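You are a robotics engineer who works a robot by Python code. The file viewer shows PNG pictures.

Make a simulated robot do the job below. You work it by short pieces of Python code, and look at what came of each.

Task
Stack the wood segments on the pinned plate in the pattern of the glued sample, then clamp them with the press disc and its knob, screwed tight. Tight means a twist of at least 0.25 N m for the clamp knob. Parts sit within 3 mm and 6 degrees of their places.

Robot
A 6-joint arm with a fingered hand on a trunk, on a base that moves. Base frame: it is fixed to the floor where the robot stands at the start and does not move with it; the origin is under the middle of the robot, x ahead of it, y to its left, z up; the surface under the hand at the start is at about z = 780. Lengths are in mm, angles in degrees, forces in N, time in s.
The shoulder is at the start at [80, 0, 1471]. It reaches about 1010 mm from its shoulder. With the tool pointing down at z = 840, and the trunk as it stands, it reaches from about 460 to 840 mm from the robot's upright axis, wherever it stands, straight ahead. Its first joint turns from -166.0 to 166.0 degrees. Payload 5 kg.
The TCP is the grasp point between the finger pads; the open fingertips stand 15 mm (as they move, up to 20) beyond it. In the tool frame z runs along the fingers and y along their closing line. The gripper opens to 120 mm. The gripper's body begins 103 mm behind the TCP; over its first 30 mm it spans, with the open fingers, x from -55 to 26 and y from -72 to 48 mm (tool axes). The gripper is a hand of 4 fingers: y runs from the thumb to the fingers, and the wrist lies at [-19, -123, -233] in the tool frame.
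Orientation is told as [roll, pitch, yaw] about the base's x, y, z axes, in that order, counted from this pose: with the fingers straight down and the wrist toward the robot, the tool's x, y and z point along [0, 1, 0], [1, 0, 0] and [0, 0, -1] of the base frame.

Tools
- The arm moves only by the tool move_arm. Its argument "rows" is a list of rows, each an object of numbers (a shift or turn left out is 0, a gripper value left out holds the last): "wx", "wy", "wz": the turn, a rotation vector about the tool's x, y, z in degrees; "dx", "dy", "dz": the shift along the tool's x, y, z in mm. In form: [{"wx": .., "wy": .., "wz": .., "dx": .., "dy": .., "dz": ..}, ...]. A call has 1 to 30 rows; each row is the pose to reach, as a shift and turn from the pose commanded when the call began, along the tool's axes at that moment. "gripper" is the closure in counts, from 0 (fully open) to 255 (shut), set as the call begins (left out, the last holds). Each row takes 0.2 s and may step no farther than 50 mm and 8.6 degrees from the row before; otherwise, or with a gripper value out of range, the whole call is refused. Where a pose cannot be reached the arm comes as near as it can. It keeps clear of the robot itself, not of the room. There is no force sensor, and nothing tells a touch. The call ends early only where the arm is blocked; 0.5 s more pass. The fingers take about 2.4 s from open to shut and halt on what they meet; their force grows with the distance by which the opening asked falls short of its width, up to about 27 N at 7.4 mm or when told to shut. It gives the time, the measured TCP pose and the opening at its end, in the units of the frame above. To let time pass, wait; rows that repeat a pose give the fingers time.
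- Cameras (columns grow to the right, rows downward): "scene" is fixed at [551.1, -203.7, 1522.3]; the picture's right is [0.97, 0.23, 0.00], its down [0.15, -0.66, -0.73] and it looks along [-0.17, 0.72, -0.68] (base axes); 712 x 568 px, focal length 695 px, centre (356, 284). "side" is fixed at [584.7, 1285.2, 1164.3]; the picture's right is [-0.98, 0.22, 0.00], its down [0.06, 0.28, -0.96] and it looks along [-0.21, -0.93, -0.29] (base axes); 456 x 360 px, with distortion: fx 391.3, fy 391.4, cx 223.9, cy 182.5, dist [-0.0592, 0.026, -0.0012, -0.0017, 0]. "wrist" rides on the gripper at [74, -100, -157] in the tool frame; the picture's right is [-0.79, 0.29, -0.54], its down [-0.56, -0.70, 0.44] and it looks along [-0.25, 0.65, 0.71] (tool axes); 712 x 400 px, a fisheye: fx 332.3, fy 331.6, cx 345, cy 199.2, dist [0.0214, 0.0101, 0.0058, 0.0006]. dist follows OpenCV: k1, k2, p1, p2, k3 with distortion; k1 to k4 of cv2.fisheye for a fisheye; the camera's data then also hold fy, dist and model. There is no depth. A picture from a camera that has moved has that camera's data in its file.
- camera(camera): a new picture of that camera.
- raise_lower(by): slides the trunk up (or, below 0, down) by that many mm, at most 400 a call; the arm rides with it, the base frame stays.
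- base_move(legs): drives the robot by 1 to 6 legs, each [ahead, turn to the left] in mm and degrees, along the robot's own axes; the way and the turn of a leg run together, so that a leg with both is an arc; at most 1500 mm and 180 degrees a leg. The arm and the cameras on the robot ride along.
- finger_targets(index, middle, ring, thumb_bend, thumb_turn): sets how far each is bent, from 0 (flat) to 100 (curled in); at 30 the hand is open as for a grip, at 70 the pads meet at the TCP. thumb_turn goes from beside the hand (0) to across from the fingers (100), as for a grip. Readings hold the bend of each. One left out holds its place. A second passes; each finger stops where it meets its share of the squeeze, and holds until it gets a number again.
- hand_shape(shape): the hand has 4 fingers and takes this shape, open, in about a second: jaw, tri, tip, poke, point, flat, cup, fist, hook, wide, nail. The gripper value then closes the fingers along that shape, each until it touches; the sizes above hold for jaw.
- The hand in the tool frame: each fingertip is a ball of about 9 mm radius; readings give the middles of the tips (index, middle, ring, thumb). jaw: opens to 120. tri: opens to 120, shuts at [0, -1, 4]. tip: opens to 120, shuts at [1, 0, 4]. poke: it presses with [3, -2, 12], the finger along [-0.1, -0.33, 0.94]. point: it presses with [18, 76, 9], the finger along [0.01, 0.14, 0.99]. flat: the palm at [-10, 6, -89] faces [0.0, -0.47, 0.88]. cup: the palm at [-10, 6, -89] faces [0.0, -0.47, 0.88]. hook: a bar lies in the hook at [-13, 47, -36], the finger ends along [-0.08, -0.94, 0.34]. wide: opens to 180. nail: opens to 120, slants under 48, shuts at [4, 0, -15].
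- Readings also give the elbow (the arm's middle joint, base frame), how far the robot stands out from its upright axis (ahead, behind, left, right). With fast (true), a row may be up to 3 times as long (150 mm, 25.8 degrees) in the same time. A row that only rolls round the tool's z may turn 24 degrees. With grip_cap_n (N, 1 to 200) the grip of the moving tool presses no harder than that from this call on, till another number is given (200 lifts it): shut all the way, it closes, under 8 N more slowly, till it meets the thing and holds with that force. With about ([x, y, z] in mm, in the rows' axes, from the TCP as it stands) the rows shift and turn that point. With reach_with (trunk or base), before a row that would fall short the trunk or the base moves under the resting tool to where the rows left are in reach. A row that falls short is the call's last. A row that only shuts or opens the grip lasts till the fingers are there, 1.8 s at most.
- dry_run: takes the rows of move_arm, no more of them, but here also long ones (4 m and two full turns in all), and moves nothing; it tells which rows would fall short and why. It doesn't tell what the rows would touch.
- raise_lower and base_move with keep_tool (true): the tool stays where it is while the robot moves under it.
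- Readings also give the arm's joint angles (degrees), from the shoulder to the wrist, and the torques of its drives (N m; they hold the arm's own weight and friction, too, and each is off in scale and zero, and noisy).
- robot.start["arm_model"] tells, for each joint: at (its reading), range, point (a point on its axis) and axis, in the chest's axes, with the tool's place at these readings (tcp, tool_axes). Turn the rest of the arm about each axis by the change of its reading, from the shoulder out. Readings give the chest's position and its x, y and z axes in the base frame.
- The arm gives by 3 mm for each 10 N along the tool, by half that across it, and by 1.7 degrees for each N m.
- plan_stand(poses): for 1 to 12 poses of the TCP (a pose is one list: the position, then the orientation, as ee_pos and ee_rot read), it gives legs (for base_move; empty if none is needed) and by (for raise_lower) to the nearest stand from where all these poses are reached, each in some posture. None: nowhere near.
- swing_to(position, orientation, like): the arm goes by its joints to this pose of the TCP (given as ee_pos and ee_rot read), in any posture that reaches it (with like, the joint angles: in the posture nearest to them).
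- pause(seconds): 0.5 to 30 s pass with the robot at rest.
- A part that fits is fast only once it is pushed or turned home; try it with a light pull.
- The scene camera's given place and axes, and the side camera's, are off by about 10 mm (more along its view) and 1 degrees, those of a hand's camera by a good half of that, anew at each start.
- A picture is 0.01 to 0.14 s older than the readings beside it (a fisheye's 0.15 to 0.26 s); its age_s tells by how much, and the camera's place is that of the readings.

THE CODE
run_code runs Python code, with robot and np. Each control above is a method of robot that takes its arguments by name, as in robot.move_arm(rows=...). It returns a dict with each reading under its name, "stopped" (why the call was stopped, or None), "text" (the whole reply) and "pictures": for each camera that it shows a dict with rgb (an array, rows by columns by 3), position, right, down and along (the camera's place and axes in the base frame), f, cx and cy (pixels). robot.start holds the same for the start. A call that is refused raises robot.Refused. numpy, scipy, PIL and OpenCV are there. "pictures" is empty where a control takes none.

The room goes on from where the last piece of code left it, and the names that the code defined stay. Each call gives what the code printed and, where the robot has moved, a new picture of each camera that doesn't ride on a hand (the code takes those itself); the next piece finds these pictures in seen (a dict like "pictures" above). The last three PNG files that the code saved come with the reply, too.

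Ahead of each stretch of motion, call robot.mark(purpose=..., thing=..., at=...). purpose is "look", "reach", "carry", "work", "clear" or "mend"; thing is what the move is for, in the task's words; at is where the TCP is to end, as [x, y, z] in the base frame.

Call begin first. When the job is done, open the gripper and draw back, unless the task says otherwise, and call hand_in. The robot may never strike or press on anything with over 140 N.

Request:
begin()

```text
The code runs in /workdir/runs/start0.
time_s: 0.0
ee_pos: [276.6, 660.1, 1091.3]
ee_rot: [0.0, 0.0, 0.0]
opening: 119.5
shape: jaw
bend: [30.0, 30.0, 30.0, 30.0, 97.0]
fingertips: [[8.0, 67.6, 3.4], [-14.9, 69.8, 5.2], [-35.9, 69.1, 0.6], [-0.3, -69.3, 1.8]]
joint angles: [-83.4, 46.0, 0.0, 69.1, -38.5, -106.0, 69.4]
joint torques: [-1.05, 17.14, 1.14, 8.14, -1.12, 0.65, 0.29]
elbow: [116.7, 316.9, 1214.9]
trunk travel left (down, up): [-750.0, 90.0]
robot x, y, heading: [-1.8, -2.4, -0.0]
stands out: [369.0, 296.0, 750.0, 338.0]
chest position: [0.0, 0.1, 1471.0]
chest axes: [[1.0, 0.0, 0.0], [0.0, 1.0, -0.0002], [0.0, 0.0002, 1.0]]
at 0 s; pictures: scene, side
```

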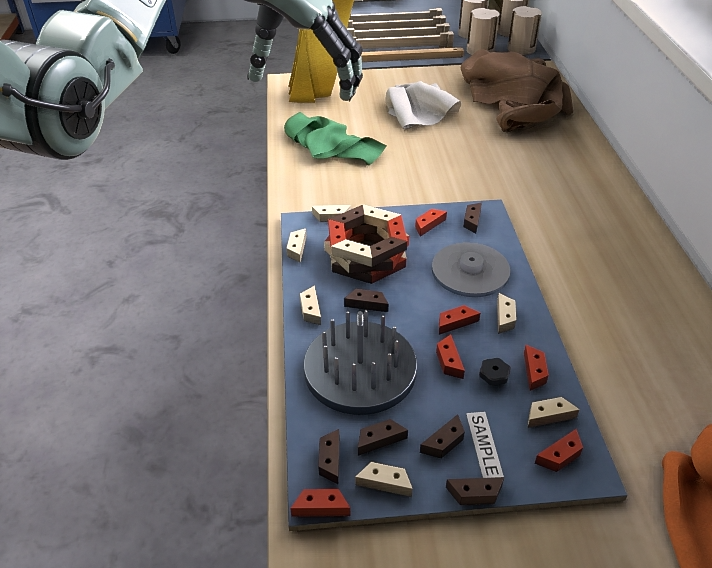

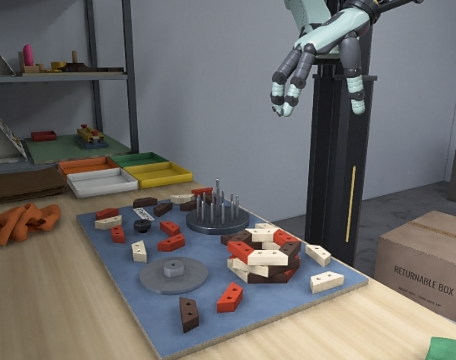

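```python
import json, os
from PIL import Image
import cv2
s=robot.start
for k,v in s.items():
    if k=='pictures':
        for n,p in v.items():
            print(n,{a:(b if a!='rgb' else b.shape) for a,b in p.items()})
    else: print(k,v)
print(os.getcwd(), os.listdir('.'))
```

```text
stopped None
text time_s: 0.0
ee_pos: [276.6, 660.1, 1091.3]
ee_rot: [0.0, 0.0, 0.0]
opening: 119.5
shape: jaw
bend: [30.0, 30.0, 30.0, 30.0, 97.0]
fingertips: [[8.0, 67.6, 3.4], [-14.9, 69.8, 5.2], [-35.9, 69.1, 0.6], [-0.3, -69.3, 1.8]]
joint angles: [-83.4, 46.0, 0.0, 69.1, -38.5, -106.0, 69.4]
joint torques: [-1.05, 17.14, 1.14, 8.14, -1.12, 0.65, 0.29]
elbow: [116.7, 316.9, 1214.9]
trunk travel left (down, up): [-750.0, 90.0]
robot x, y, heading: [-1.8, -2.4, -0.0]
stands out: [369.0, 296.0, 750.0, 338.0]
chest position: [0.0, 0.1, 1471.0]
chest axes: [[1.0, 0.0, 0.0], [0.0, 1.0, -0.0002], [0.0, 0.0002, 1.0]]
time_s 0.0
ee_pos [276.6, 660.1, 1091.3]
ee_rot [0.0, 0.0, 0.0]
opening 119.5
shape jaw
bend [30.0, 30.0, 30.0, 30.0, 97.0]
fingertips [[8.0, 67.6, 3.4], [-14.9, 69.8, 5.2], [-35.9, 69.1, 0.6], [-0.3, -69.3, 1.8]]
joint angles [-83.4, 46.0, 0.0, 69.1, -38.5, -106.0, 69.4]
joint torques [-1.05, 17.14, 1.14, 8.14, -1.12, 0.65, 0.29]
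elbow [116.7, 316.9, 1214.9]
trunk travel left (down, up) [-750.0, 90.0]
robot x, y, heading [-1.8, -2.4, -0.0]
stands out [369.0, 296.0, 750.0, 338.0]
chest position [0.0, 0.1, 1471.0]
chest axes [[1.0, 0.0, 0.0], [0.0, 1.0, -0.0002], [0.0, 0.0002, 1.0]]
scene {'position': array([ 551.1, -203.7, 1522.3]), 'right': array([0.9741, 0.2259, 0.    ]), 'down': array([ 0.1532, -0.6608, -0.7347]), 'along': array([-0.166 ,  0.7157, -0.6784]), 'f': 694.6, 'cx': 356.0, 'cy': 284.0, 'age_s': 0.094, 'rgb': (568, 712, 3)}
wrist {'position': array([ 176.8,  731.6, 1248.7]), 'right': array([ 0.2875, -0.789 ,  0.543 ]), 'down': array([-0.7005, -0.5599, -0.4427]), 'along': array([ 0.6532, -0.2531, -0.7136]), 'f': 332.3, 'cx': 345.0, 'cy': 199.2, 'fy': 331.6, 'dist': array([0.0214, 0.0101, 0.0058, 0.0006]), 'model': 'fisheye', 'age_s': 0.188, 'rgb': (400, 712, 3)}
side {'position': array([ 584.7, 1285.2, 1164.3]), 'right': array([-0.9761,  0.2175,  0.    ]), 'down': array([ 0.0626,  0.2808, -0.9577]), 'along': array([-0.2083, -0.9348, -0.2877]), 'f': 391.3, 'cx': 223.9, 'cy': 182.5, 'fy': 391.4, 'dist': array([-0.0592,  0.026 , -0.0012, -0.0017,  0.    ]), 'model': 'radial', 'age_s': 0.089, 'rgb': (360, 456, 3)}
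arm_model {'at': [-83.41, 45.97, 0.0, 69.07, -38.45, -105.99, 69.43], 'range': [[-164.0, 164.0], [-66.0, 124.0], [0.0, 0.0], [2.0, 147.0], [-164.0, 164.0], [-115.0, 115.0], [-172.0, 172.0]], 'point': [[79.9, -0.4, 105.1], [79.9, -0.3, 0.1], [90.0, 86.9, -84.8], [116.6, 317.2, -255.0], [129.8, 431.4, -244.0], [153.8, 639.4, -146.1], [195.9, 639.4, -202.0]], 'axis': [[0.0, 0.0002, -1.0], [0.9934, -0.1147, 0.0], [0.0, 0.0, 0.0], [0.9934, -0.1147, 0.0], [0.1039, 0.8999, 0.4235], [0.7478, -0.3514, 0.5633], [0.6018, 0.0002, -0.7987]], 'slides': [False, False, False, False, False, False, False], 'tcp': [276.7, 658.9, -379.1], 'tool_axes': [[0.0, 1.0, 0.0002], [1.0, 0.0, 0.0], [0.0, 0.0002, -1.0]]}
/workdir/runs/start0 ['now.json', '.link', '.new', '.mark', '.shown', 'printed.txt', 'pics']
at 0 s; pictures: none, as the robot has not moved
```

```python
P0=robot.start['pictures']
def save(im,name,box=None,k=1):
    im=np.asarray(im)
    if box is not None:
        x0,y0,x1,y1=box; im=im[y0:y1,x0:x1]
    if k!=1: im=cv2.resize(im,None,fx=k,fy=k,interpolation=cv2.INTER_CUBIC)
    Image.fromarray(im).save(name)
save(P0['scene']['rgb'],'a.png',(270,185,640,545),3)
save(P0['side']['rgb'],'b.png',(60,170,380,360),4)
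save(P0['wrist']['rgb'],'c.png',None,2)
```

```text
at 0 s; pictures: a.png, b.png, c.png
```

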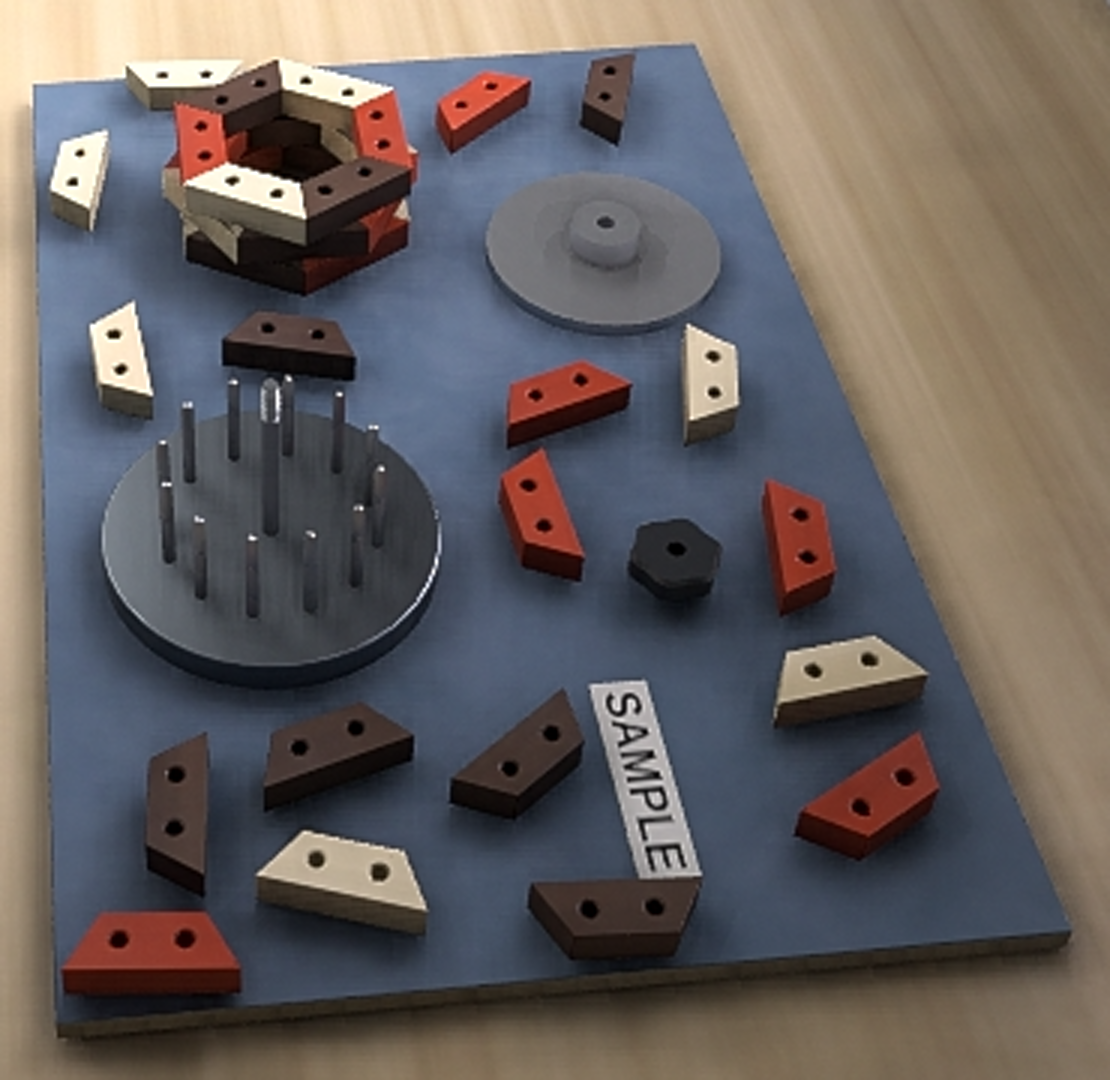

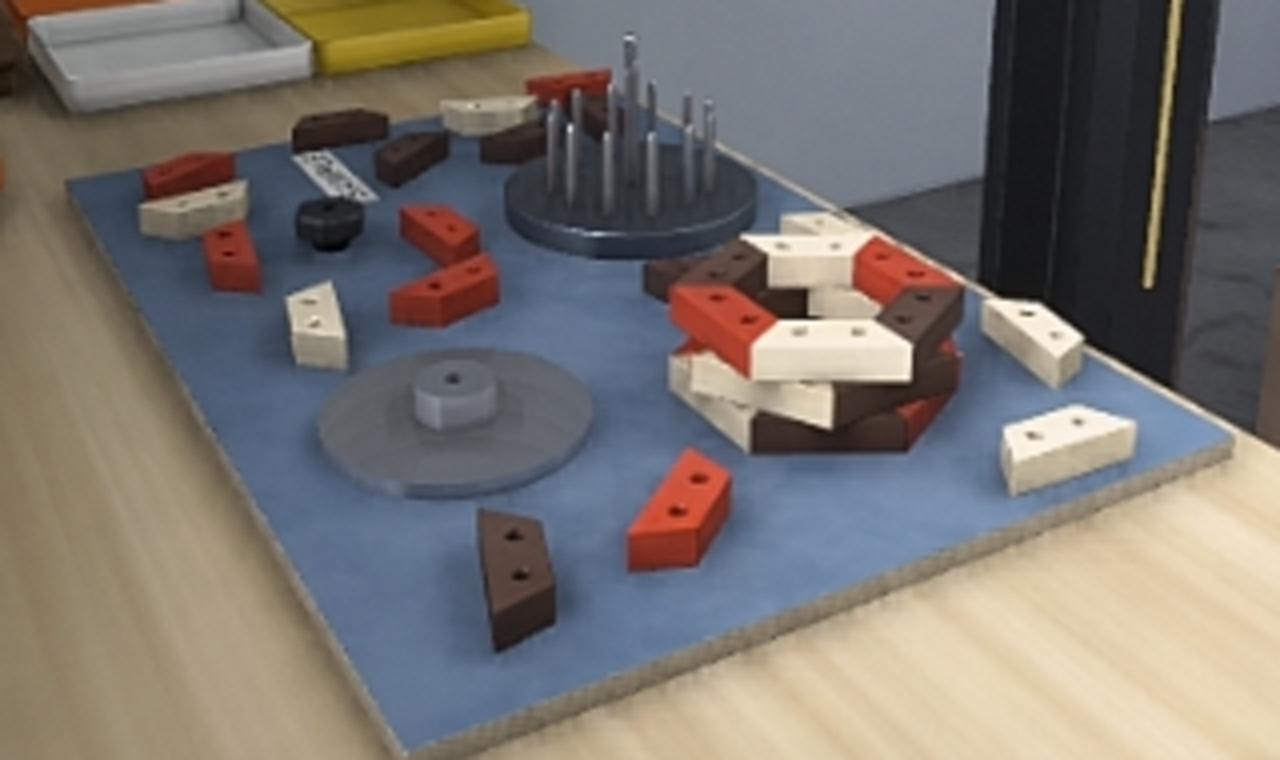

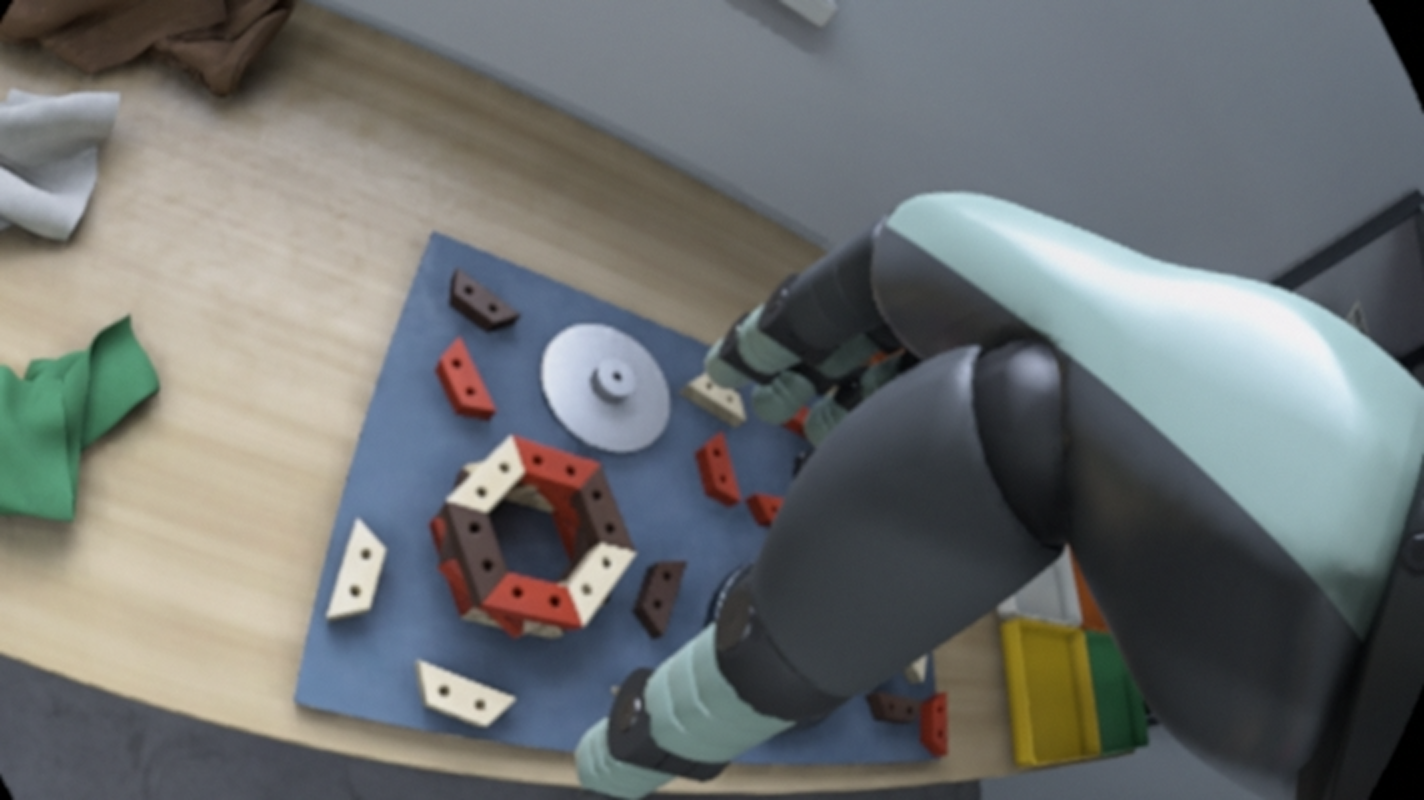

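```python
from scipy.spatial.transform import Rotation as Rot
from scipy.optimize import least_squares
def camR(c): 
    R=np.array([c['right'],c['down'],c['along']],float)
    u,_,vt=np.linalg.svd(R); return u@vt
def mkcam(c):
    return dict(p=np.array(c['position'],float),R=camR(c),f=c['f'],fy=c.get('fy',c['f']),cx=c['cx'],cy=c['cy'],model=c.get('model','pin'),dist=np.array(c.get('dist',[0]*5),float))
def proj(c,X):
    X=np.asarray(X,float); q=(X-c['p'])@c['R'].T
    x=q[...,0];y=q[...,1];z=q[...,2]
    if c['model']=='fisheye':
        r=np.hypot(x,y)+1e-12; th=np.arctan2(r,z); k=c['dist']; t2=th*th
        td=th*(1+t2*(k[0]+t2*(k[1]+t2*(k[2]+t2*k[3]))))
        u=td*x/r; v=td*y/r
    else:
        u=x/z; v=y/z
        if c['model']=='radial':
            k1,k2,p1,p2,k3=c['dist']; r2=u*u+v*v; d=1+r2*(k1+r2*(k2+r2*k3))
            u,v=u*d+2*p1*u*v+p2*(r2+2*u*u), v*d+p1*(r2+2*v*v)+2*p2*u*v
    return np.stack([c['f']*u+c['cx'],c['fy']*v+c['cy']],-1)
def ray(c,uv):
    uv=np.asarray(uv,float); u=(uv[...,0]-c['cx'])/c['f']; v=(uv[...,1]-c['cy'])/c['fy']
    if c['model']=='fisheye':
        td=np.hypot(u,v)+1e-12; th=td.copy(); k=c['dist']
        for _ in range(20):
            t2=th*th; th=td/(1+t2*(k[0]+t2*(k[1]+t2*(k[2]+t2*k[3]))))
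        d=np.stack([np.sin(th)*u/td,np.sin(th)*v/td,np.cos(th)],-1)
    else:
        x,y=u.copy(),v.copy()
        if c['model']=='radial':
            k1,k2,p1,p2,k3=c['dist']
            for _ in range(20):
                r2=x*x+y*y; dd=1+r2*(k1+r2*(k2+r2*k3))
                x,y=(u-2*p1*x*y-p2*(r2+2*x*x))/dd,(v-p1*(r2+2*y*y)-2*p2*x*y)/dd
        d=np.stack([x,y,np.ones_like(x)],-1); d/=np.linalg.norm(d,axis=-1,keepdims=True)
    return d@c['R']
def onz(c,uv,z):
    d=ray(c,uv); t=(z-c['p'][2])/d[...,2]; return c['p']+d*t[...,None]
def tri(obs):
    A=np.zeros((3,3));b=np.zeros(3)
    for c,uv in obs:
        d=ray(c,uv); M=np.eye(3)-np.outer(d,d); A+=M; b+=M@c['p']
    X=np.linalg.solve(A,b); return X,[np.round(proj(c,X)-uv,2) for c,uv in obs]
C0={n:mkcam(P0[n]) for n in P0}
from PIL import ImageDraw
def zoom(im,box,k,name=None,pts=None,lines=None,grid=10,gamma=1.0):
    x0,y0,x1,y1=[int(b) for b in box]
    x0=max(x0,0);y0=max(y0,0);x1=min(x1,im.shape[1]);y1=min(y1,im.shape[0])
    a=cv2.resize(np.asarray(im)[y0:y1,x0:x1],None,fx=k,fy=k,interpolation=cv2.INTER_CUBIC)
    if gamma!=1: a=(255*(a/255.)**gamma).astype(np.uint8)
    I=Image.fromarray(a); D=ImageDraw.Draw(I)
    T=lambda p:((p[0]-x0+0.5)*k-0.5,(p[1]-y0+0.5)*k-0.5)
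    if grid:
        for x in range((x0//grid+1)*grid,x1,grid):
            X=T((x,0))[0]; D.line([(X,0),(X,6)],fill=(255,255,0)); D.text((X-8,8),str(x),fill=(255,255,0))
        for y in range((y0//grid+1)*grid,y1,grid):
            Y=T((0,y))[1]; D.line([(0,Y),(6,Y)],fill=(255,255,0)); D.text((8,Y-5),str(y),fill=(255,255,0))
    if lines is not None:
        for L in lines: D.line([T(p) for p in L],fill=(0,255,0))
    if pts is not None:
        for p in pts:
            X,Y=T(p); D.line([(X-3,Y),(X+3,Y)],fill=(0,255,255)); D.line([(X,Y-3),(X,Y+3)],fill=(0,255,255))
    if name: I.save(name)
    return I
r1=robot.camera(camera='scene'); a=r1['pictures']['scene']['rgb'].astype(float)
print(np.abs(a-P0['scene']['rgb']).mean(), r1['time_s'])
zoom(P0['scene']['rgb'],(295,300,425,420),8,'a.png',gamma=0.7)
zoom(P0['scene']['rgb'],(305,195,425,290),9,'b.png',gamma=0.6)
zoom(P0['side']['rgb'],(175,170,310,290),8,'c.png',gamma=0.7)
```

```text
Traceback (most recent call last):
  File "code3", line 67, in <module>
    print(np.abs(a-P0['scene']['rgb']).mean(), r1['time_s'])
                                               ~~^^^^^^^^^^
KeyError: 'time_s'
at 0 s; pictures: none, as the robot has not moved
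```

```python
print(r1.keys(), np.abs(a-P0['scene']['rgb']).mean())
zoom(P0['scene']['rgb'],(295,300,425,420),8,'a.png',gamma=0.7)
zoom(P0['scene']['rgb'],(305,195,425,290),9,'b.png',gamma=0.6)
zoom(P0['side']['rgb'],(175,170,310,290),8,'c.png',gamma=0.7)
import time
print(os.cpu_count())
```

```text
dict_keys(['stopped', 'text', 'taken', 'pictures']) 0.8058995357915282
2
at 0 s; pictures: a.png, b.png, c.png
```

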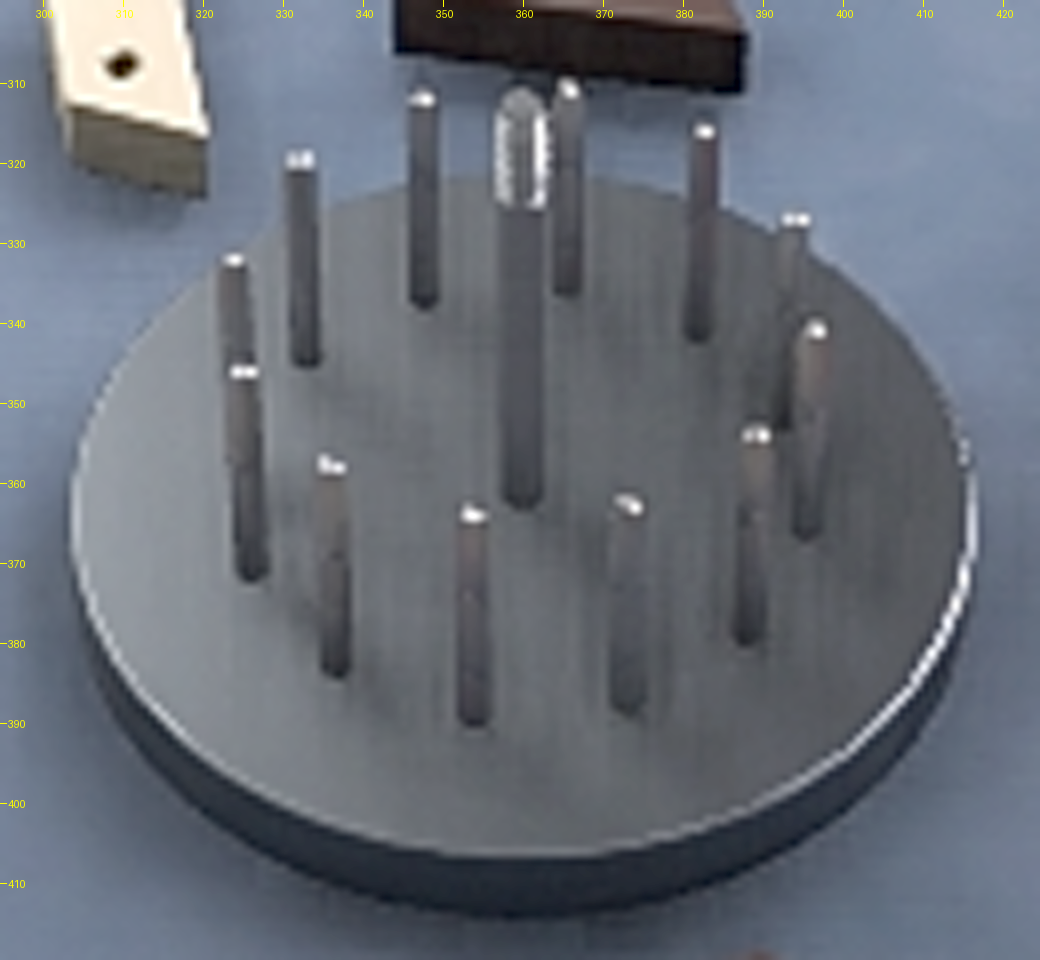

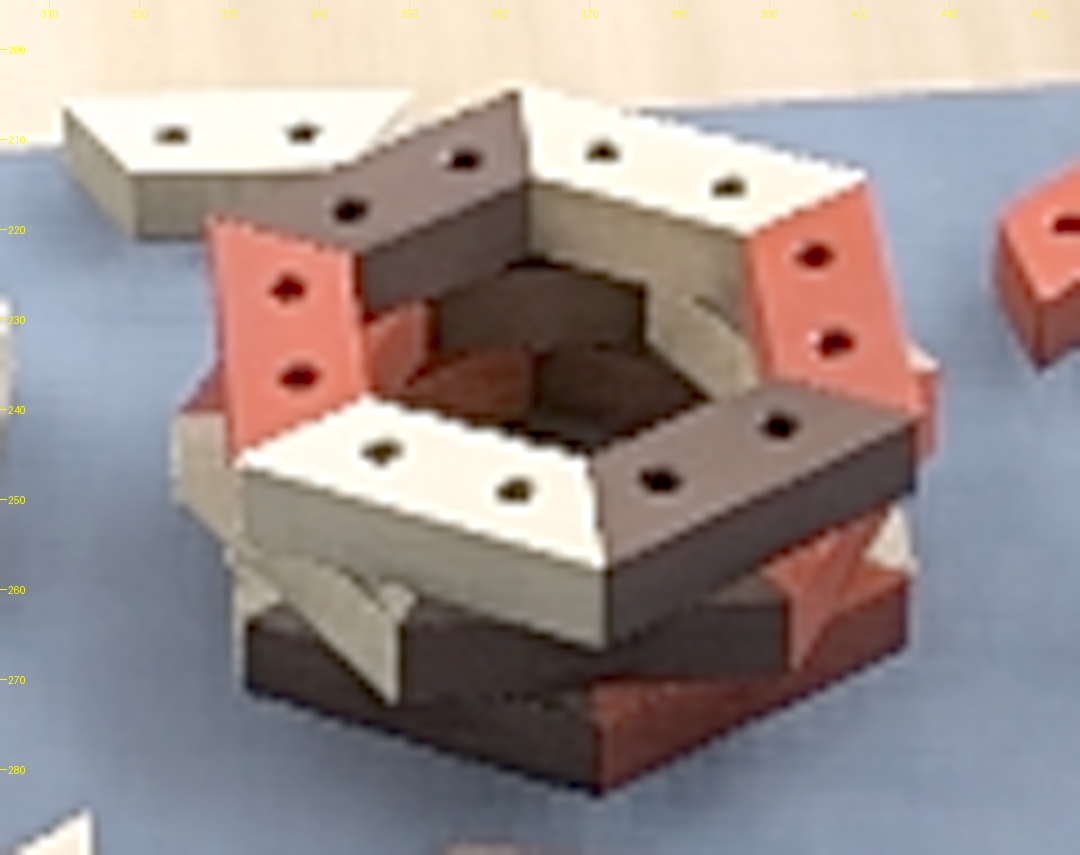

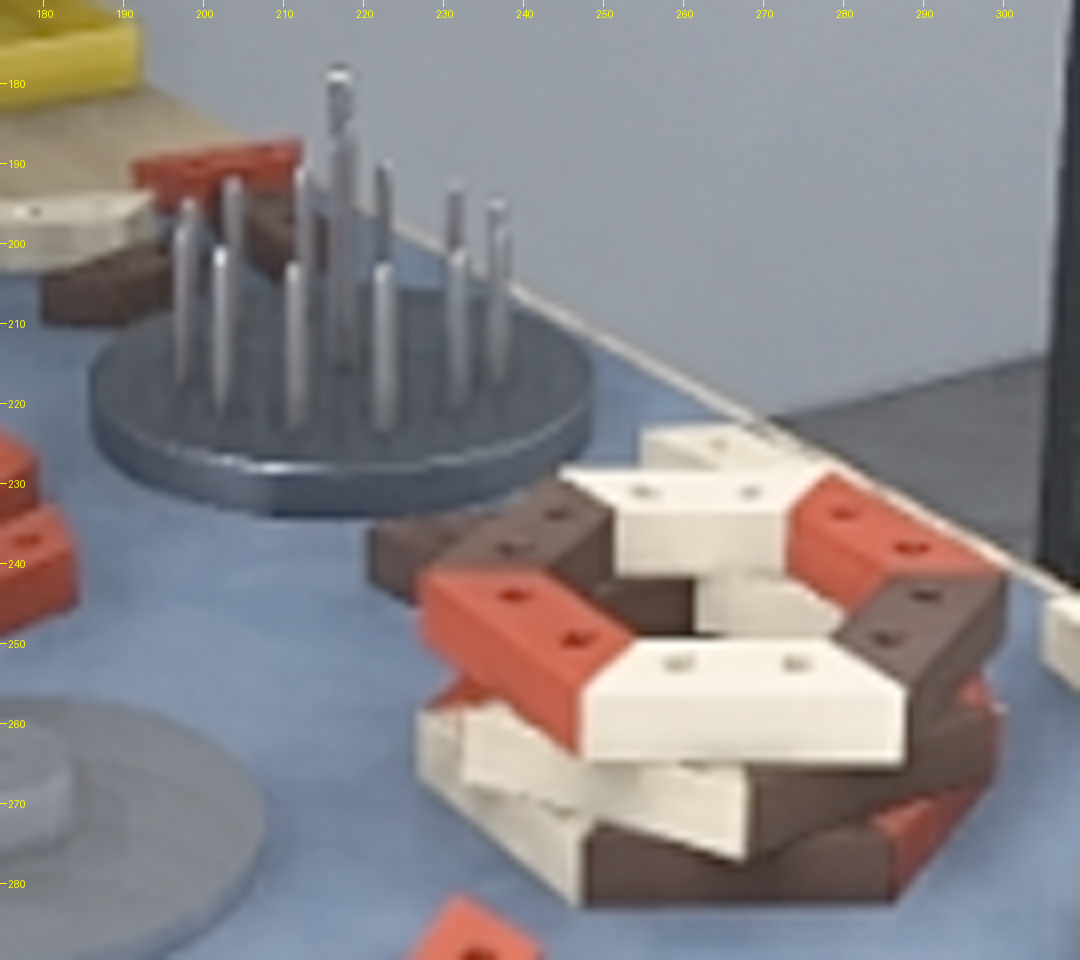

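```python
def avgpic(cam,n=6):
    acc=0
    for i in range(n):
        p=robot.camera(camera=cam)['pictures'][cam]; acc=acc+p['rgb'].astype(np.float32)
    p=dict(p); p['f32']=acc/n; p['rgb']=np.clip(acc/n+0.5,0,255).astype(np.uint8); return p
A0={n:avgpic(n,4) for n in ['scene','side','wrist']}
for n in A0: print(n,A0[n]['position'],np.abs(A0[n]['f32']-P0[n]['rgb']).mean())
zoom(A0['wrist']['rgb'],(150,120,400,380),4,'a.png',grid=20)
zoom(A0['scene']['rgb'],(280,190,560,345),5,'b.png',grid=20,gamma=0.8)
zoom(A0['scene']['rgb'],(280,330,600,530),4,'c.png',grid=20,gamma=0.8)
```

```text
scene [ 551.1 -203.7 1522.3] 0.68257827
side [ 584.7 1285.2 1164.3] 0.83779746
wrist [ 176.8  731.6 1248.7] 0.8164654
at 0 s; pictures: a.png, b.png, c.png
```

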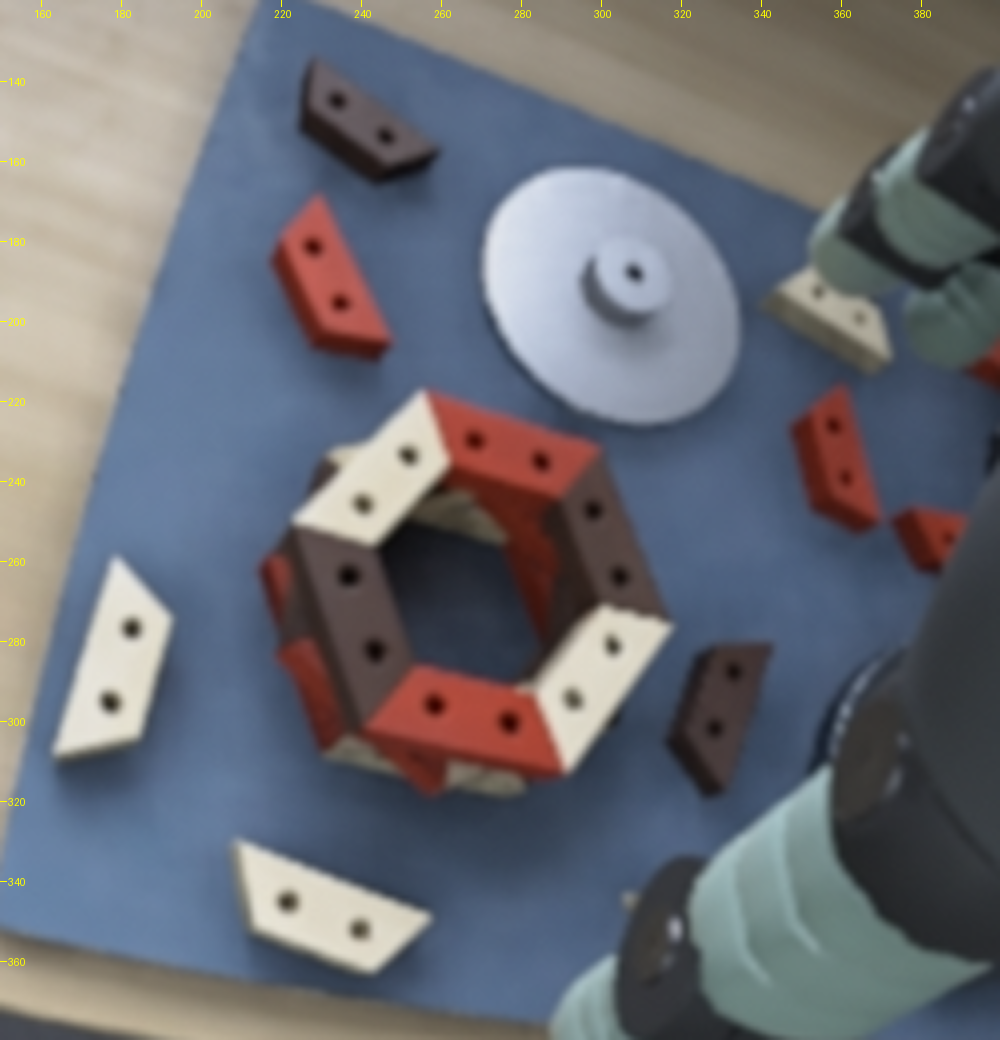

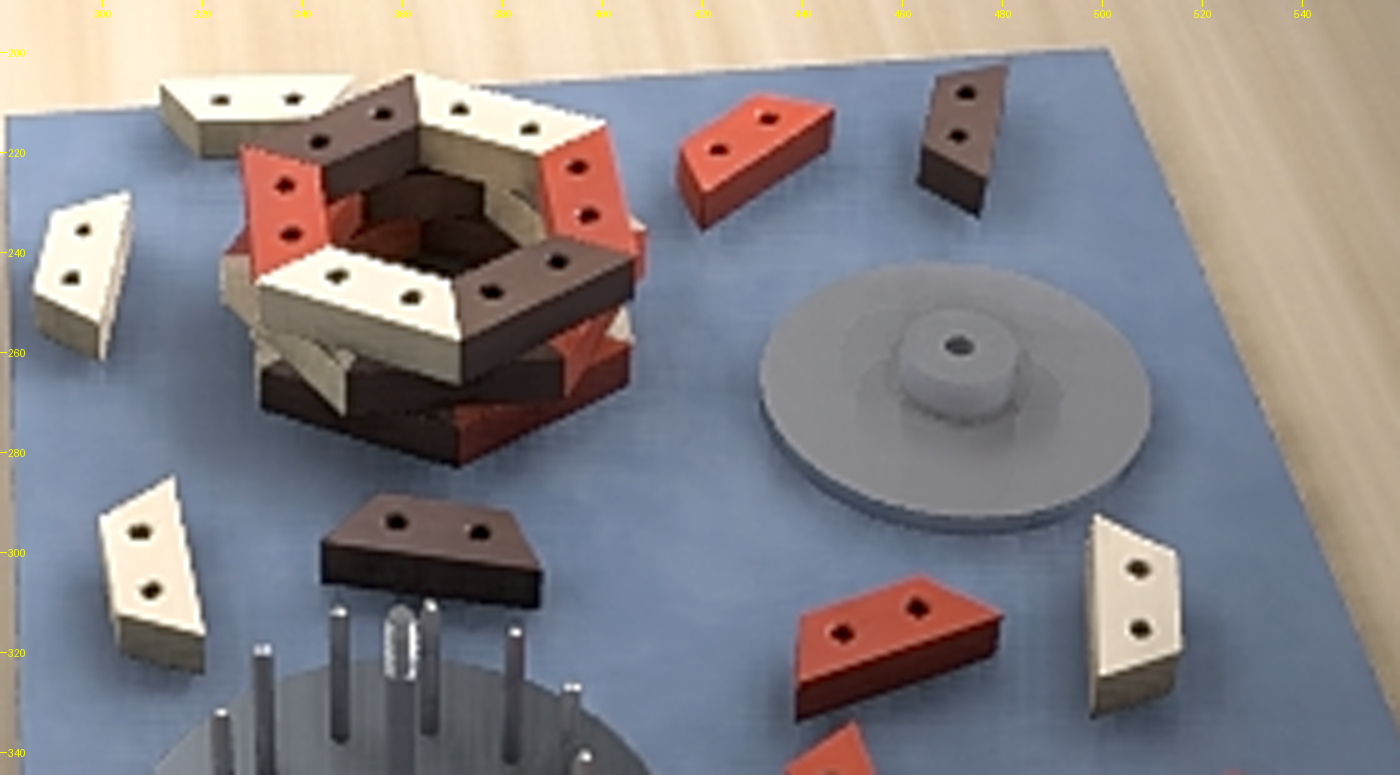

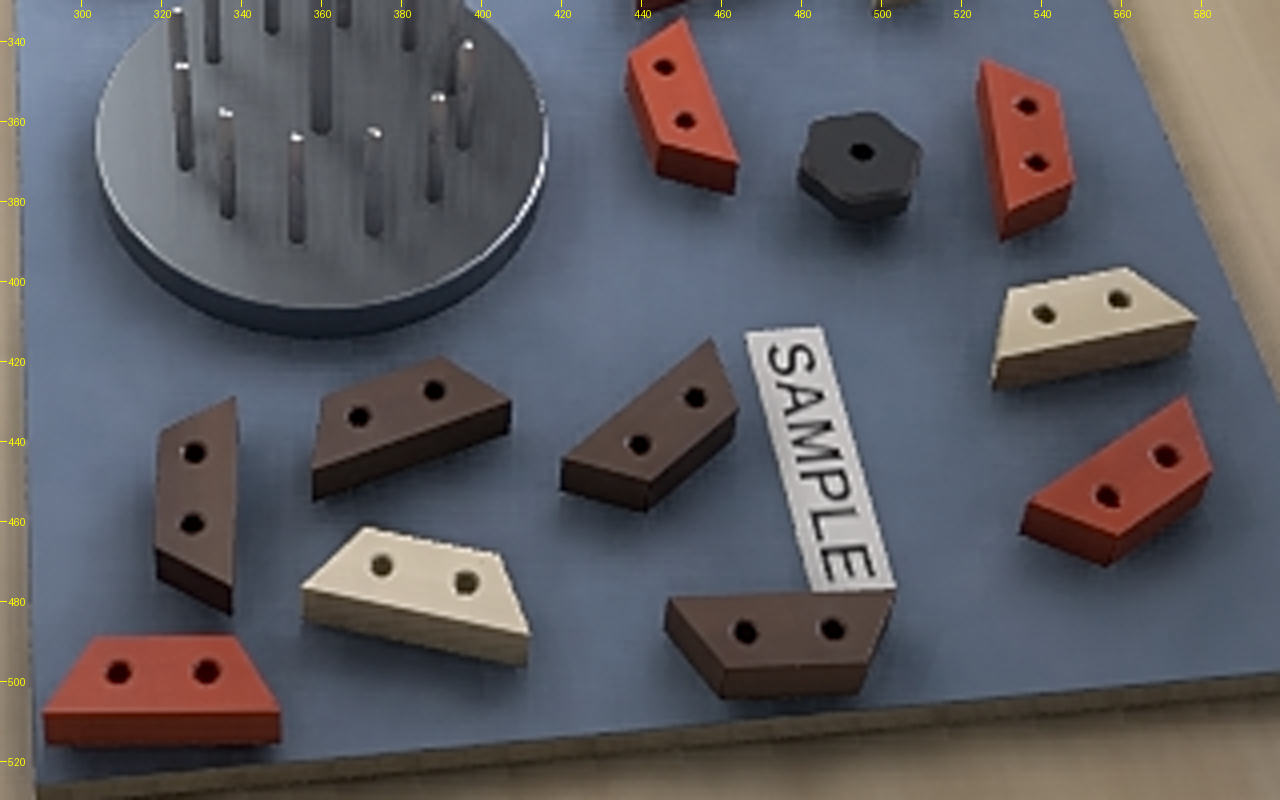

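```python
def unz(pts,x0,y0,k): return (np.array(pts,float)+0.5)/k-0.5+[x0,y0]
def blob(im,uv,r=4.0,it=4):
    g=np.asarray(im,float).mean(2) if np.ndim(im)==3 else im
    uv=np.array(uv,float)
    for _ in range(it):
        x0=int(round(uv[0]));y0=int(round(uv[1]));n=int(r+3)
        ys,xs=np.mgrid[y0-n:y0+n+1,x0-n:x0+n+1]
        if ys.min()<0 or xs.min()<0 or ys.max()>=g.shape[0] or xs.max()>=g.shape[1]: return uv
        p=g[ys,xs]; d=np.hypot(xs-uv[0],ys-uv[1])
        bg=np.median(p[(d>r-0.7)&(d<r+0.7)]); mn=p[d<r].min()
        w=np.clip((bg-p)/(bg-mn+1e-6)-0.2,0,0.5)*np.clip(r-d,0,1)
        if w.sum()<=0: return uv
        uv=np.array([(w*xs).sum(),(w*ys).sum()])/w.sum()
    return uv
Hs={}
for n,p in dict(C1=[(220,99),(293,98)],C2=[(83,230),(71,277)],C3=[(140,531),(151,590)],C4=[(1138,568),(1140,628)],R1=[(718,149),(769,118)],R2=[(843,632),(917,607)],B1=[(966,92),(958,135)],B2=[(396,521),(480,532)],
  S0=[(459,109),(530,128)],S1=[(577,166),(589,214)],S2=[(558,261),(491,291)],S3=[(411,297),(337,275)],S4=[(291,234),(285,185)],S5=[(319,141),(383,113)],D=[(958,346)]).items(): Hs[n]=unz(p,280,190,5)
for n,p in dict(R3=[(664,67),(685,120)],R4=[(1027,105),(1036,162)],C5=[(1044,313),(1119,299)],R5=[(1107,495),(1165,455)],B3=[(194,452),(192,523)],B4=[(359,416),(434,390)],B5=[(640,443),(695,397)],C6=[(382,566),(466,581)],B6=[(746,631),(832,629)],R6=[(119,672),(207,671)],K=[(861,151)]).items(): Hs[n]=unz(p,280,330,4)
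Hw={}
for n,p in dict(B1=[(337,100),(385,135)],R1=[(340,302),(313,246)],C1=[(110,702),(132,628)],C2=[(288,902),(360,929)],B2=[(714,727),(733,671)],R2=[(845,477),(833,425)],C4=[(818,292),(860,317)],
  S0=[(363,503),(408,455)],S1=[(475,440),(541,461)],S2=[(593,509),(619,576)],S3=[(612,645),(573,699)],S4=[(509,721),(435,704)],S5=[(375,651),(349,575)],D=[(634,272)]).items(): Hw[n]=unz(p,150,120,4)
for n in Hs: Hs[n]=np.array([blob(A0['scene']['f32'],p,3.8 if p[1]<330 else 4.8) for p in Hs[n]])
for n in Hw: Hw[n]=np.array([blob(A0['wrist']['f32'],p,4) for p in Hw[n]])
for n in Hw:
    Xs=[]
    for a_,b_ in zip(Hs[n],Hw[n]):
        X,e=tri([(C0['scene'],a_),(C0['wrist'],b_)]); Xs.append(X); print(n,X.round(1),e)
    if len(Xs)==2: print('   d',np.linalg.norm(Xs[0]-Xs[1]))
zoom(A0['side']['rgb'],(70,180,360,345),5,'a.png',grid=20,gamma=0.8)
```

```text
B1 [531.6 792.5 805.4] [array([ 2.24, -1.9 ]), array([-0.43,  2.93])]
B1 [531.4 767.1 805.3] [array([ 2.19, -1.79]), array([-0.41,  2.79])]
   d 25.438953473596527
R1 [452.8 742.3 803.2] [array([ 2.02, -1.32]), array([-0.33,  2.61])]
R1 [466.8 763.7 803.2] [array([ 2.08, -1.46]), array([-0.36,  2.73])]
   d 25.660982797596276
C1 [277.4 735.3 797.8] [array([ 1.03, -0.31]), array([-0.14,  1.41])]
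C1 [302.5 741.7 798. ] [array([ 1.39, -0.5 ]), array([-0.2,  1.9])]
   d 25.881869792075047
C2 [250.6 653.3 798.4] [array([ 0.24, -0.04]), array([-0.02,  0.3 ])]
C2 [254.1 627.6 798.9] [array([ 0.03, -0.01]), array([-0.  ,  0.04])]
   d 25.88795152942272
B2 [385.1 534.6 803.7] [array([ 0.6, -0.2]), array([-0.03,  0.6 ])]
B2 [410.9 535.4 804.2] [array([ 0.78, -0.29]), array([-0.05,  0.77])]
   d 25.77308485808767
R2 [522.9 516.9 805.9] [array([ 1.25, -0.66]), array([-0.11,  1.12])]
R2 [543.  531.4 807. ] [array([ 1.38, -0.79]), array([-0.14,  1.25])]
   d 24.81917115782911
C4 [606.6 560.5 812.5] [array([ 3.25, -2.27]), array([-0.41,  2.96])]
C4 [607.1 537.4 807.8] [array([ 1.7 , -1.13]), array([-0.21,  1.48])]
   d 23.57870244377259
S0 [370.8 697.6 837.7] [array([ 1.54, -0.74]), array([-0.22,  2.06])]
S0 [395.6 692.4 837.9] [array([ 1.74, -0.92]), array([-0.25,  2.29])]
   d 25.334756485028716
S1 [414.7 674.8 839. ] [array([ 1.75, -0.96]), array([-0.25,  2.23])]
S1 [422.6 650.2 839.5] [array([ 1.6 , -0.85]), array([-0.21,  1.96])]
   d 25.916827633525074
S2 [417.4 624.9 839.7] [array([ 1.53, -0.76]), array([-0.18,  1.8 ])]
S2 [400.1 605.6 839.6] [array([ 1.42, -0.62]), array([-0.14,  1.63])]
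   d 25.923492301156994
S3 [375.9 597.6 838.8] [array([ 1.02, -0.39]), array([-0.09,  1.17])]
S3 [350.9 603.  838.1] [array([ 0.77, -0.26]), array([-0.06,  0.91])]
   d 25.639362331964286
S4 [331.9 620.2 837.8] [array([ 0.75, -0.24]), array([-0.06,  0.91])]
S4 [323.9 645.2 837. ] [array([ 0.96, -0.32]), array([-0.09,  1.22])]
   d 26.29460800550693
S5 [329.3 670.7 836.5] [array([ 1.16, -0.42]), array([-0.13,  1.52])]
S5 [346.5 689.9 836.9] [array([ 1.38, -0.58]), array([-0.18,  1.85])]
   d 25.842107904622765
D [543.1 646.4 812.9] [array([ 1.93, -1.35]), array([-0.29,  2.09])]
at 0 s; pictures: a.png
```

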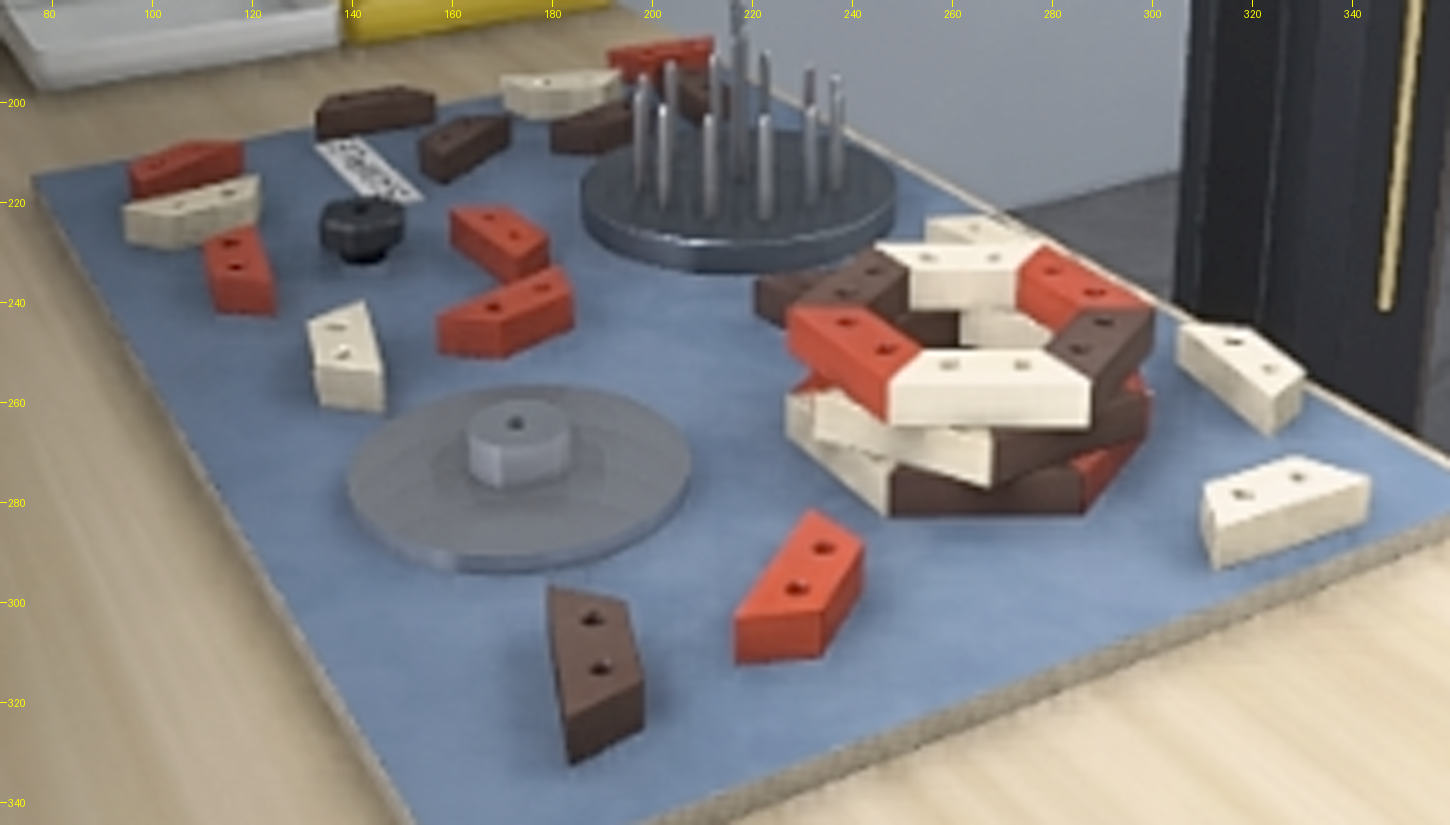

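```python
Hd={}
for n,p in dict(B1=[(600,668),(591,619)],R1=[(823,548),(796,589)],C1=[(1298,477),(1242,494)],C2=[(1269,369),(1233,342)],S0=[(1022,365),(949,365)],S1=[(884,349),(846,322)],S2=[(846,292),(873,271)],S3=[(926,258),(993,257)],S4=[(1052,271),(1095,293)],S5=[(1104,322),(1077,349)],D=[(515,424)],R2=[(542,288),(492,307)],R4=[(235,266),(231,243)],R3=[(513,235),(489,217)]).items(): Hd[n]=unz(p,70,180,5)
Hw.pop('C4')
R0=np.array([[0,1,0],[1,0,0],[0,0,-1.]]).T  # columns: tool axes in base
def toolR(rot): return Rot.from_euler('xyz',rot,degrees=True).as_matrix()@R0
Rt=toolR(s['ee_rot']); pt=np.array(s['ee_pos'])
WC0=dict(C0['wrist']); WC0['p']=Rt.T@(C0['wrist']['p']-pt); WC0['R']=C0['wrist']['R']@Rt
print(WC0)
def adj(c,d):
    c=dict(c); c['p']=c['p']+d[:3]; c['R']=Rot.from_rotvec(np.radians(d[3:6])).as_matrix()@c['R']; return c
def wcam(wc,pos,R):
    c=dict(wc); c['p']=pos+R@wc['p']; c['R']=wc['R']@R.T; return c
SEG=[c+str(i) for c in 'CRB' for i in range(1,7)]
# direction (in the scene picture) from the holes to the long side
longdir=dict(C1=(0,-1),C2=(1,0),C3=(1,0),C4=(-1,0),R1=(1,1),R2=(0,1),B1=(1,0),B2=(0,1),R3=(1,0),R4=(-1,0),C5=(0,1),R5=(-1,-1),B3=(1,0),B4=(0,1),B5=(-1,-1),C6=(0,1),B6=(0,-1),R6=(0,1))
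seg0={};sgn={}
for n in SEG:
    X=onz(C0['scene'],Hs[n],805); m=X.mean(0); t=(X[1]-X[0])[:2]; t/=np.linalg.norm(t); o=np.array([t[1],-t[0]])
    q=onz(C0['scene'],Hs[n].mean(0)+5*np.array(longdir[n]),805)-m
    sg=1 if o@q[:2]>0 else -1; o=o*sg; sgn[n]=sg
    seg0[n]=[m[0],m[1],np.degrees(np.arctan2(o[1],o[0]))]
def uv2(a): a=np.radians(a); return np.array([np.cos(a),np.sin(a),0.])
pinsT=unz([(424,98),(569,90),(705,131),(796,219),(816,330),(757,434),(629,503),(473,514),(331,465),(244,371),(234,260),(300,159)],295,300,8)
def unpack(x):
    return dict(sc=adj(C0['scene'],x[0:6]),sd=adj(C0['side'],x[6:12]),wc=adj(WC0,x[12:18]),zt=x[18],zs=x[19],Rp=x[20],smp=x[21:24],D=x[24:27],seg={n:x[27+3*i:30+3*i] for i,n in enumerate(SEG)})
def res(x):
    m=unpack(x); W=wcam(m['wc'],pt,Rt); pts={}
    hd=m['Rp']*np.sin(np.radians(15))
    for n in SEG:
        a_=m['seg'][n]; c=np.array([a_[0],a_[1],m['zt']]); t=uv2(a_[2]+90)*sgn[n]; pts[n]=np.array([c-hd*t,c+hd*t])
    for i in range(6):
        c=np.array([*m['smp'][:2],m['zs']]); pts['S%d'%i]=np.array([c+m['Rp']*uv2(m['smp'][2]-60*i),c+m['Rp']*uv2(m['smp'][2]-60*i-30)])
    pts['D']=m['D'][None]
    r=[]
    for c,H,sg in((m['sc'],Hs,.2),(W,Hw,.2),(m['sd'],Hd,.35)):
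        for n in H:
            if n in pts: r.append(((proj(c,pts[n])-H[n])/sg).ravel())
    r.append(x[:18]/np.array([8,8,8,.7,.7,.7]*2+[4,4,4,.4,.4,.4]))
    return np.concatenate(r)
x0=np.concatenate([np.zeros(18),[803,838,50,373,648,93,543,646,813]]+[seg0[n] for n in SEG])
o=least_squares(res,x0,loss='soft_l1'); m=unpack(o.x); print(np.sqrt(np.mean(o.fun**2)))
np.set_printoptions(suppress=True,precision=2,linewidth=160)
print(o.x[:27]); 
for n in SEG: print(n,m['seg'][n])
cov=np.linalg.inv(o.jac.T@o.jac); print(np.sqrt(np.diag(cov))[:27])
M1=m; X1=o.x
for zz in (850,855,860):
    X=onz(m['sc'],pinsT,zz); c=X.mean(0); print(zz,c,np.linalg.norm(X-c,axis=1).mean(),np.degrees(np.arctan2(*(X-c)[:,1::-1].T))%30)
print(tri([(m['sc'],unz([(521,100)],295,300,8)[0]),(m['sd'],unz([(340,72)],175,170,8)[0])]))
print(tri([(m['sc'],unz([(521,495)],295,300,8)[0]),(m['sd'],unz([(343,370)],175,170,8)[0])]))
```

```text
{'p': array([  71.5,  -99.8, -157.4]), 'R': array([[-0.78899412,  0.28748767, -0.5429909 ],
       [-0.55985244, -0.70045513,  0.44263739],
       [-0.25308797,  0.65323308,  0.71360565]]), 'f': 332.3, 'fy': 331.6, 'cx': 345.0, 'cy': 199.2, 'model': 'fisheye', 'dist': array([0.0214, 0.0101, 0.0058, 0.0006])}
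0.5019432352888041
[ -2.37  -0.39  12.09  -0.22   0.02  -0.6   -2.26  -1.45  -2.81  -0.28   0.33   0.23   0.46   1.16   1.04   0.16  -0.11   0.34 816.04 851.87  48.86 368.81
 649.87  92.92 538.04 648.45 822.53]
C1 [286.99 737.07 104.49]
C2 [249.76 642.16   7.5 ]
C3 [310.88 506.4   23.28]
C4 [ 600.74  552.74 -175.32]
C5 [664.94 385.72 -64.76]
C6 [477.76 244.7  -90.86]
R1 [454.73 752.58 -33.53]
R2 [527.61 527.67 -54.48]
R3 [526.6  448.89  23.14]
R4 [ 647.2   456.18 -171.24]
R5 [682.62 324.31 137.14]
R6 [410.68 197.24 -77.  ]
B1 [526.49 779.37  -0.88]
B2 [393.12 539.14 -88.37]
B3 [403.88 259.05  12.53]
B4 [458.12 302.41 -54.82]
B5 [541.23 313.87 145.33]
B6 [584.6  249.   104.45]
[5.91 6.99 4.75 0.1  0.22 0.2  5.14 5.73 4.1  0.12 0.28 0.12 3.42 3.62 3.74 0.2  0.19 0.22 4.84 4.68 0.35 3.56 3.41 0.3  3.91 3.64 4.84]
850 [407.73 422.84 850.  ] 49.66859387026093 [2.72 3.05 3.06 2.76 2.59 2.92 2.69 2.98 3.01 3.02 3.2  2.77]
855 [408.76 418.26 855.  ] 49.30572578276338 [2.72 3.05 3.06 2.76 2.59 2.92 2.69 2.98 3.01 3.02 3.2  2.77]
860 [409.79 413.68 860.  ] 48.94285769526587 [2.72 3.05 3.06 2.76 2.59 2.92 2.69 2.98 3.01 3.02 3.2  2.77]
(array([410.16, 410.56, 908.5 ]), [array([-0.14, -0.07]), array([-0.08,  0.03])])
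(array([409.63, 409.92, 813.93]), [array([-0.31, -0.13]), array([-0.18,  0.05])])
at 0 s; pictures: none, as the robot has not moved
```

```python
def toolgrid(c,pos,R,x=0):
    L=[]
    for y in range(-100,101,20): L.append(proj(c,pos+np.array([[x,y,z] for z in (-160,-80,20)])@R.T))
    for z in range(-160,21,20): L.append(proj(c,pos+np.array([[x,y,z] for y in (-100,0,100)])@R.T))
    return L
ft=np.array(s['fingertips'])
zoom(A0['side']['rgb'],(255,0,420,130),7,'a.png',pts=proj(M1['sd'],pt+ft@Rt.T),lines=toolgrid(M1['sd'],pt,Rt),gamma=0.6)
zoom(A0['scene']['rgb'],(230,0,380,110),8,'b.png',pts=proj(M1['sc'],pt+ft@Rt.T),gamma=0.7)
zoom(A0['wrist']['rgb'],(260,80,712,400),3,'c.png',pts=proj(M1['wc'],ft),gamma=0.7,grid=20)
```

```text
at 0 s; pictures: a.png, b.png, c.png
```

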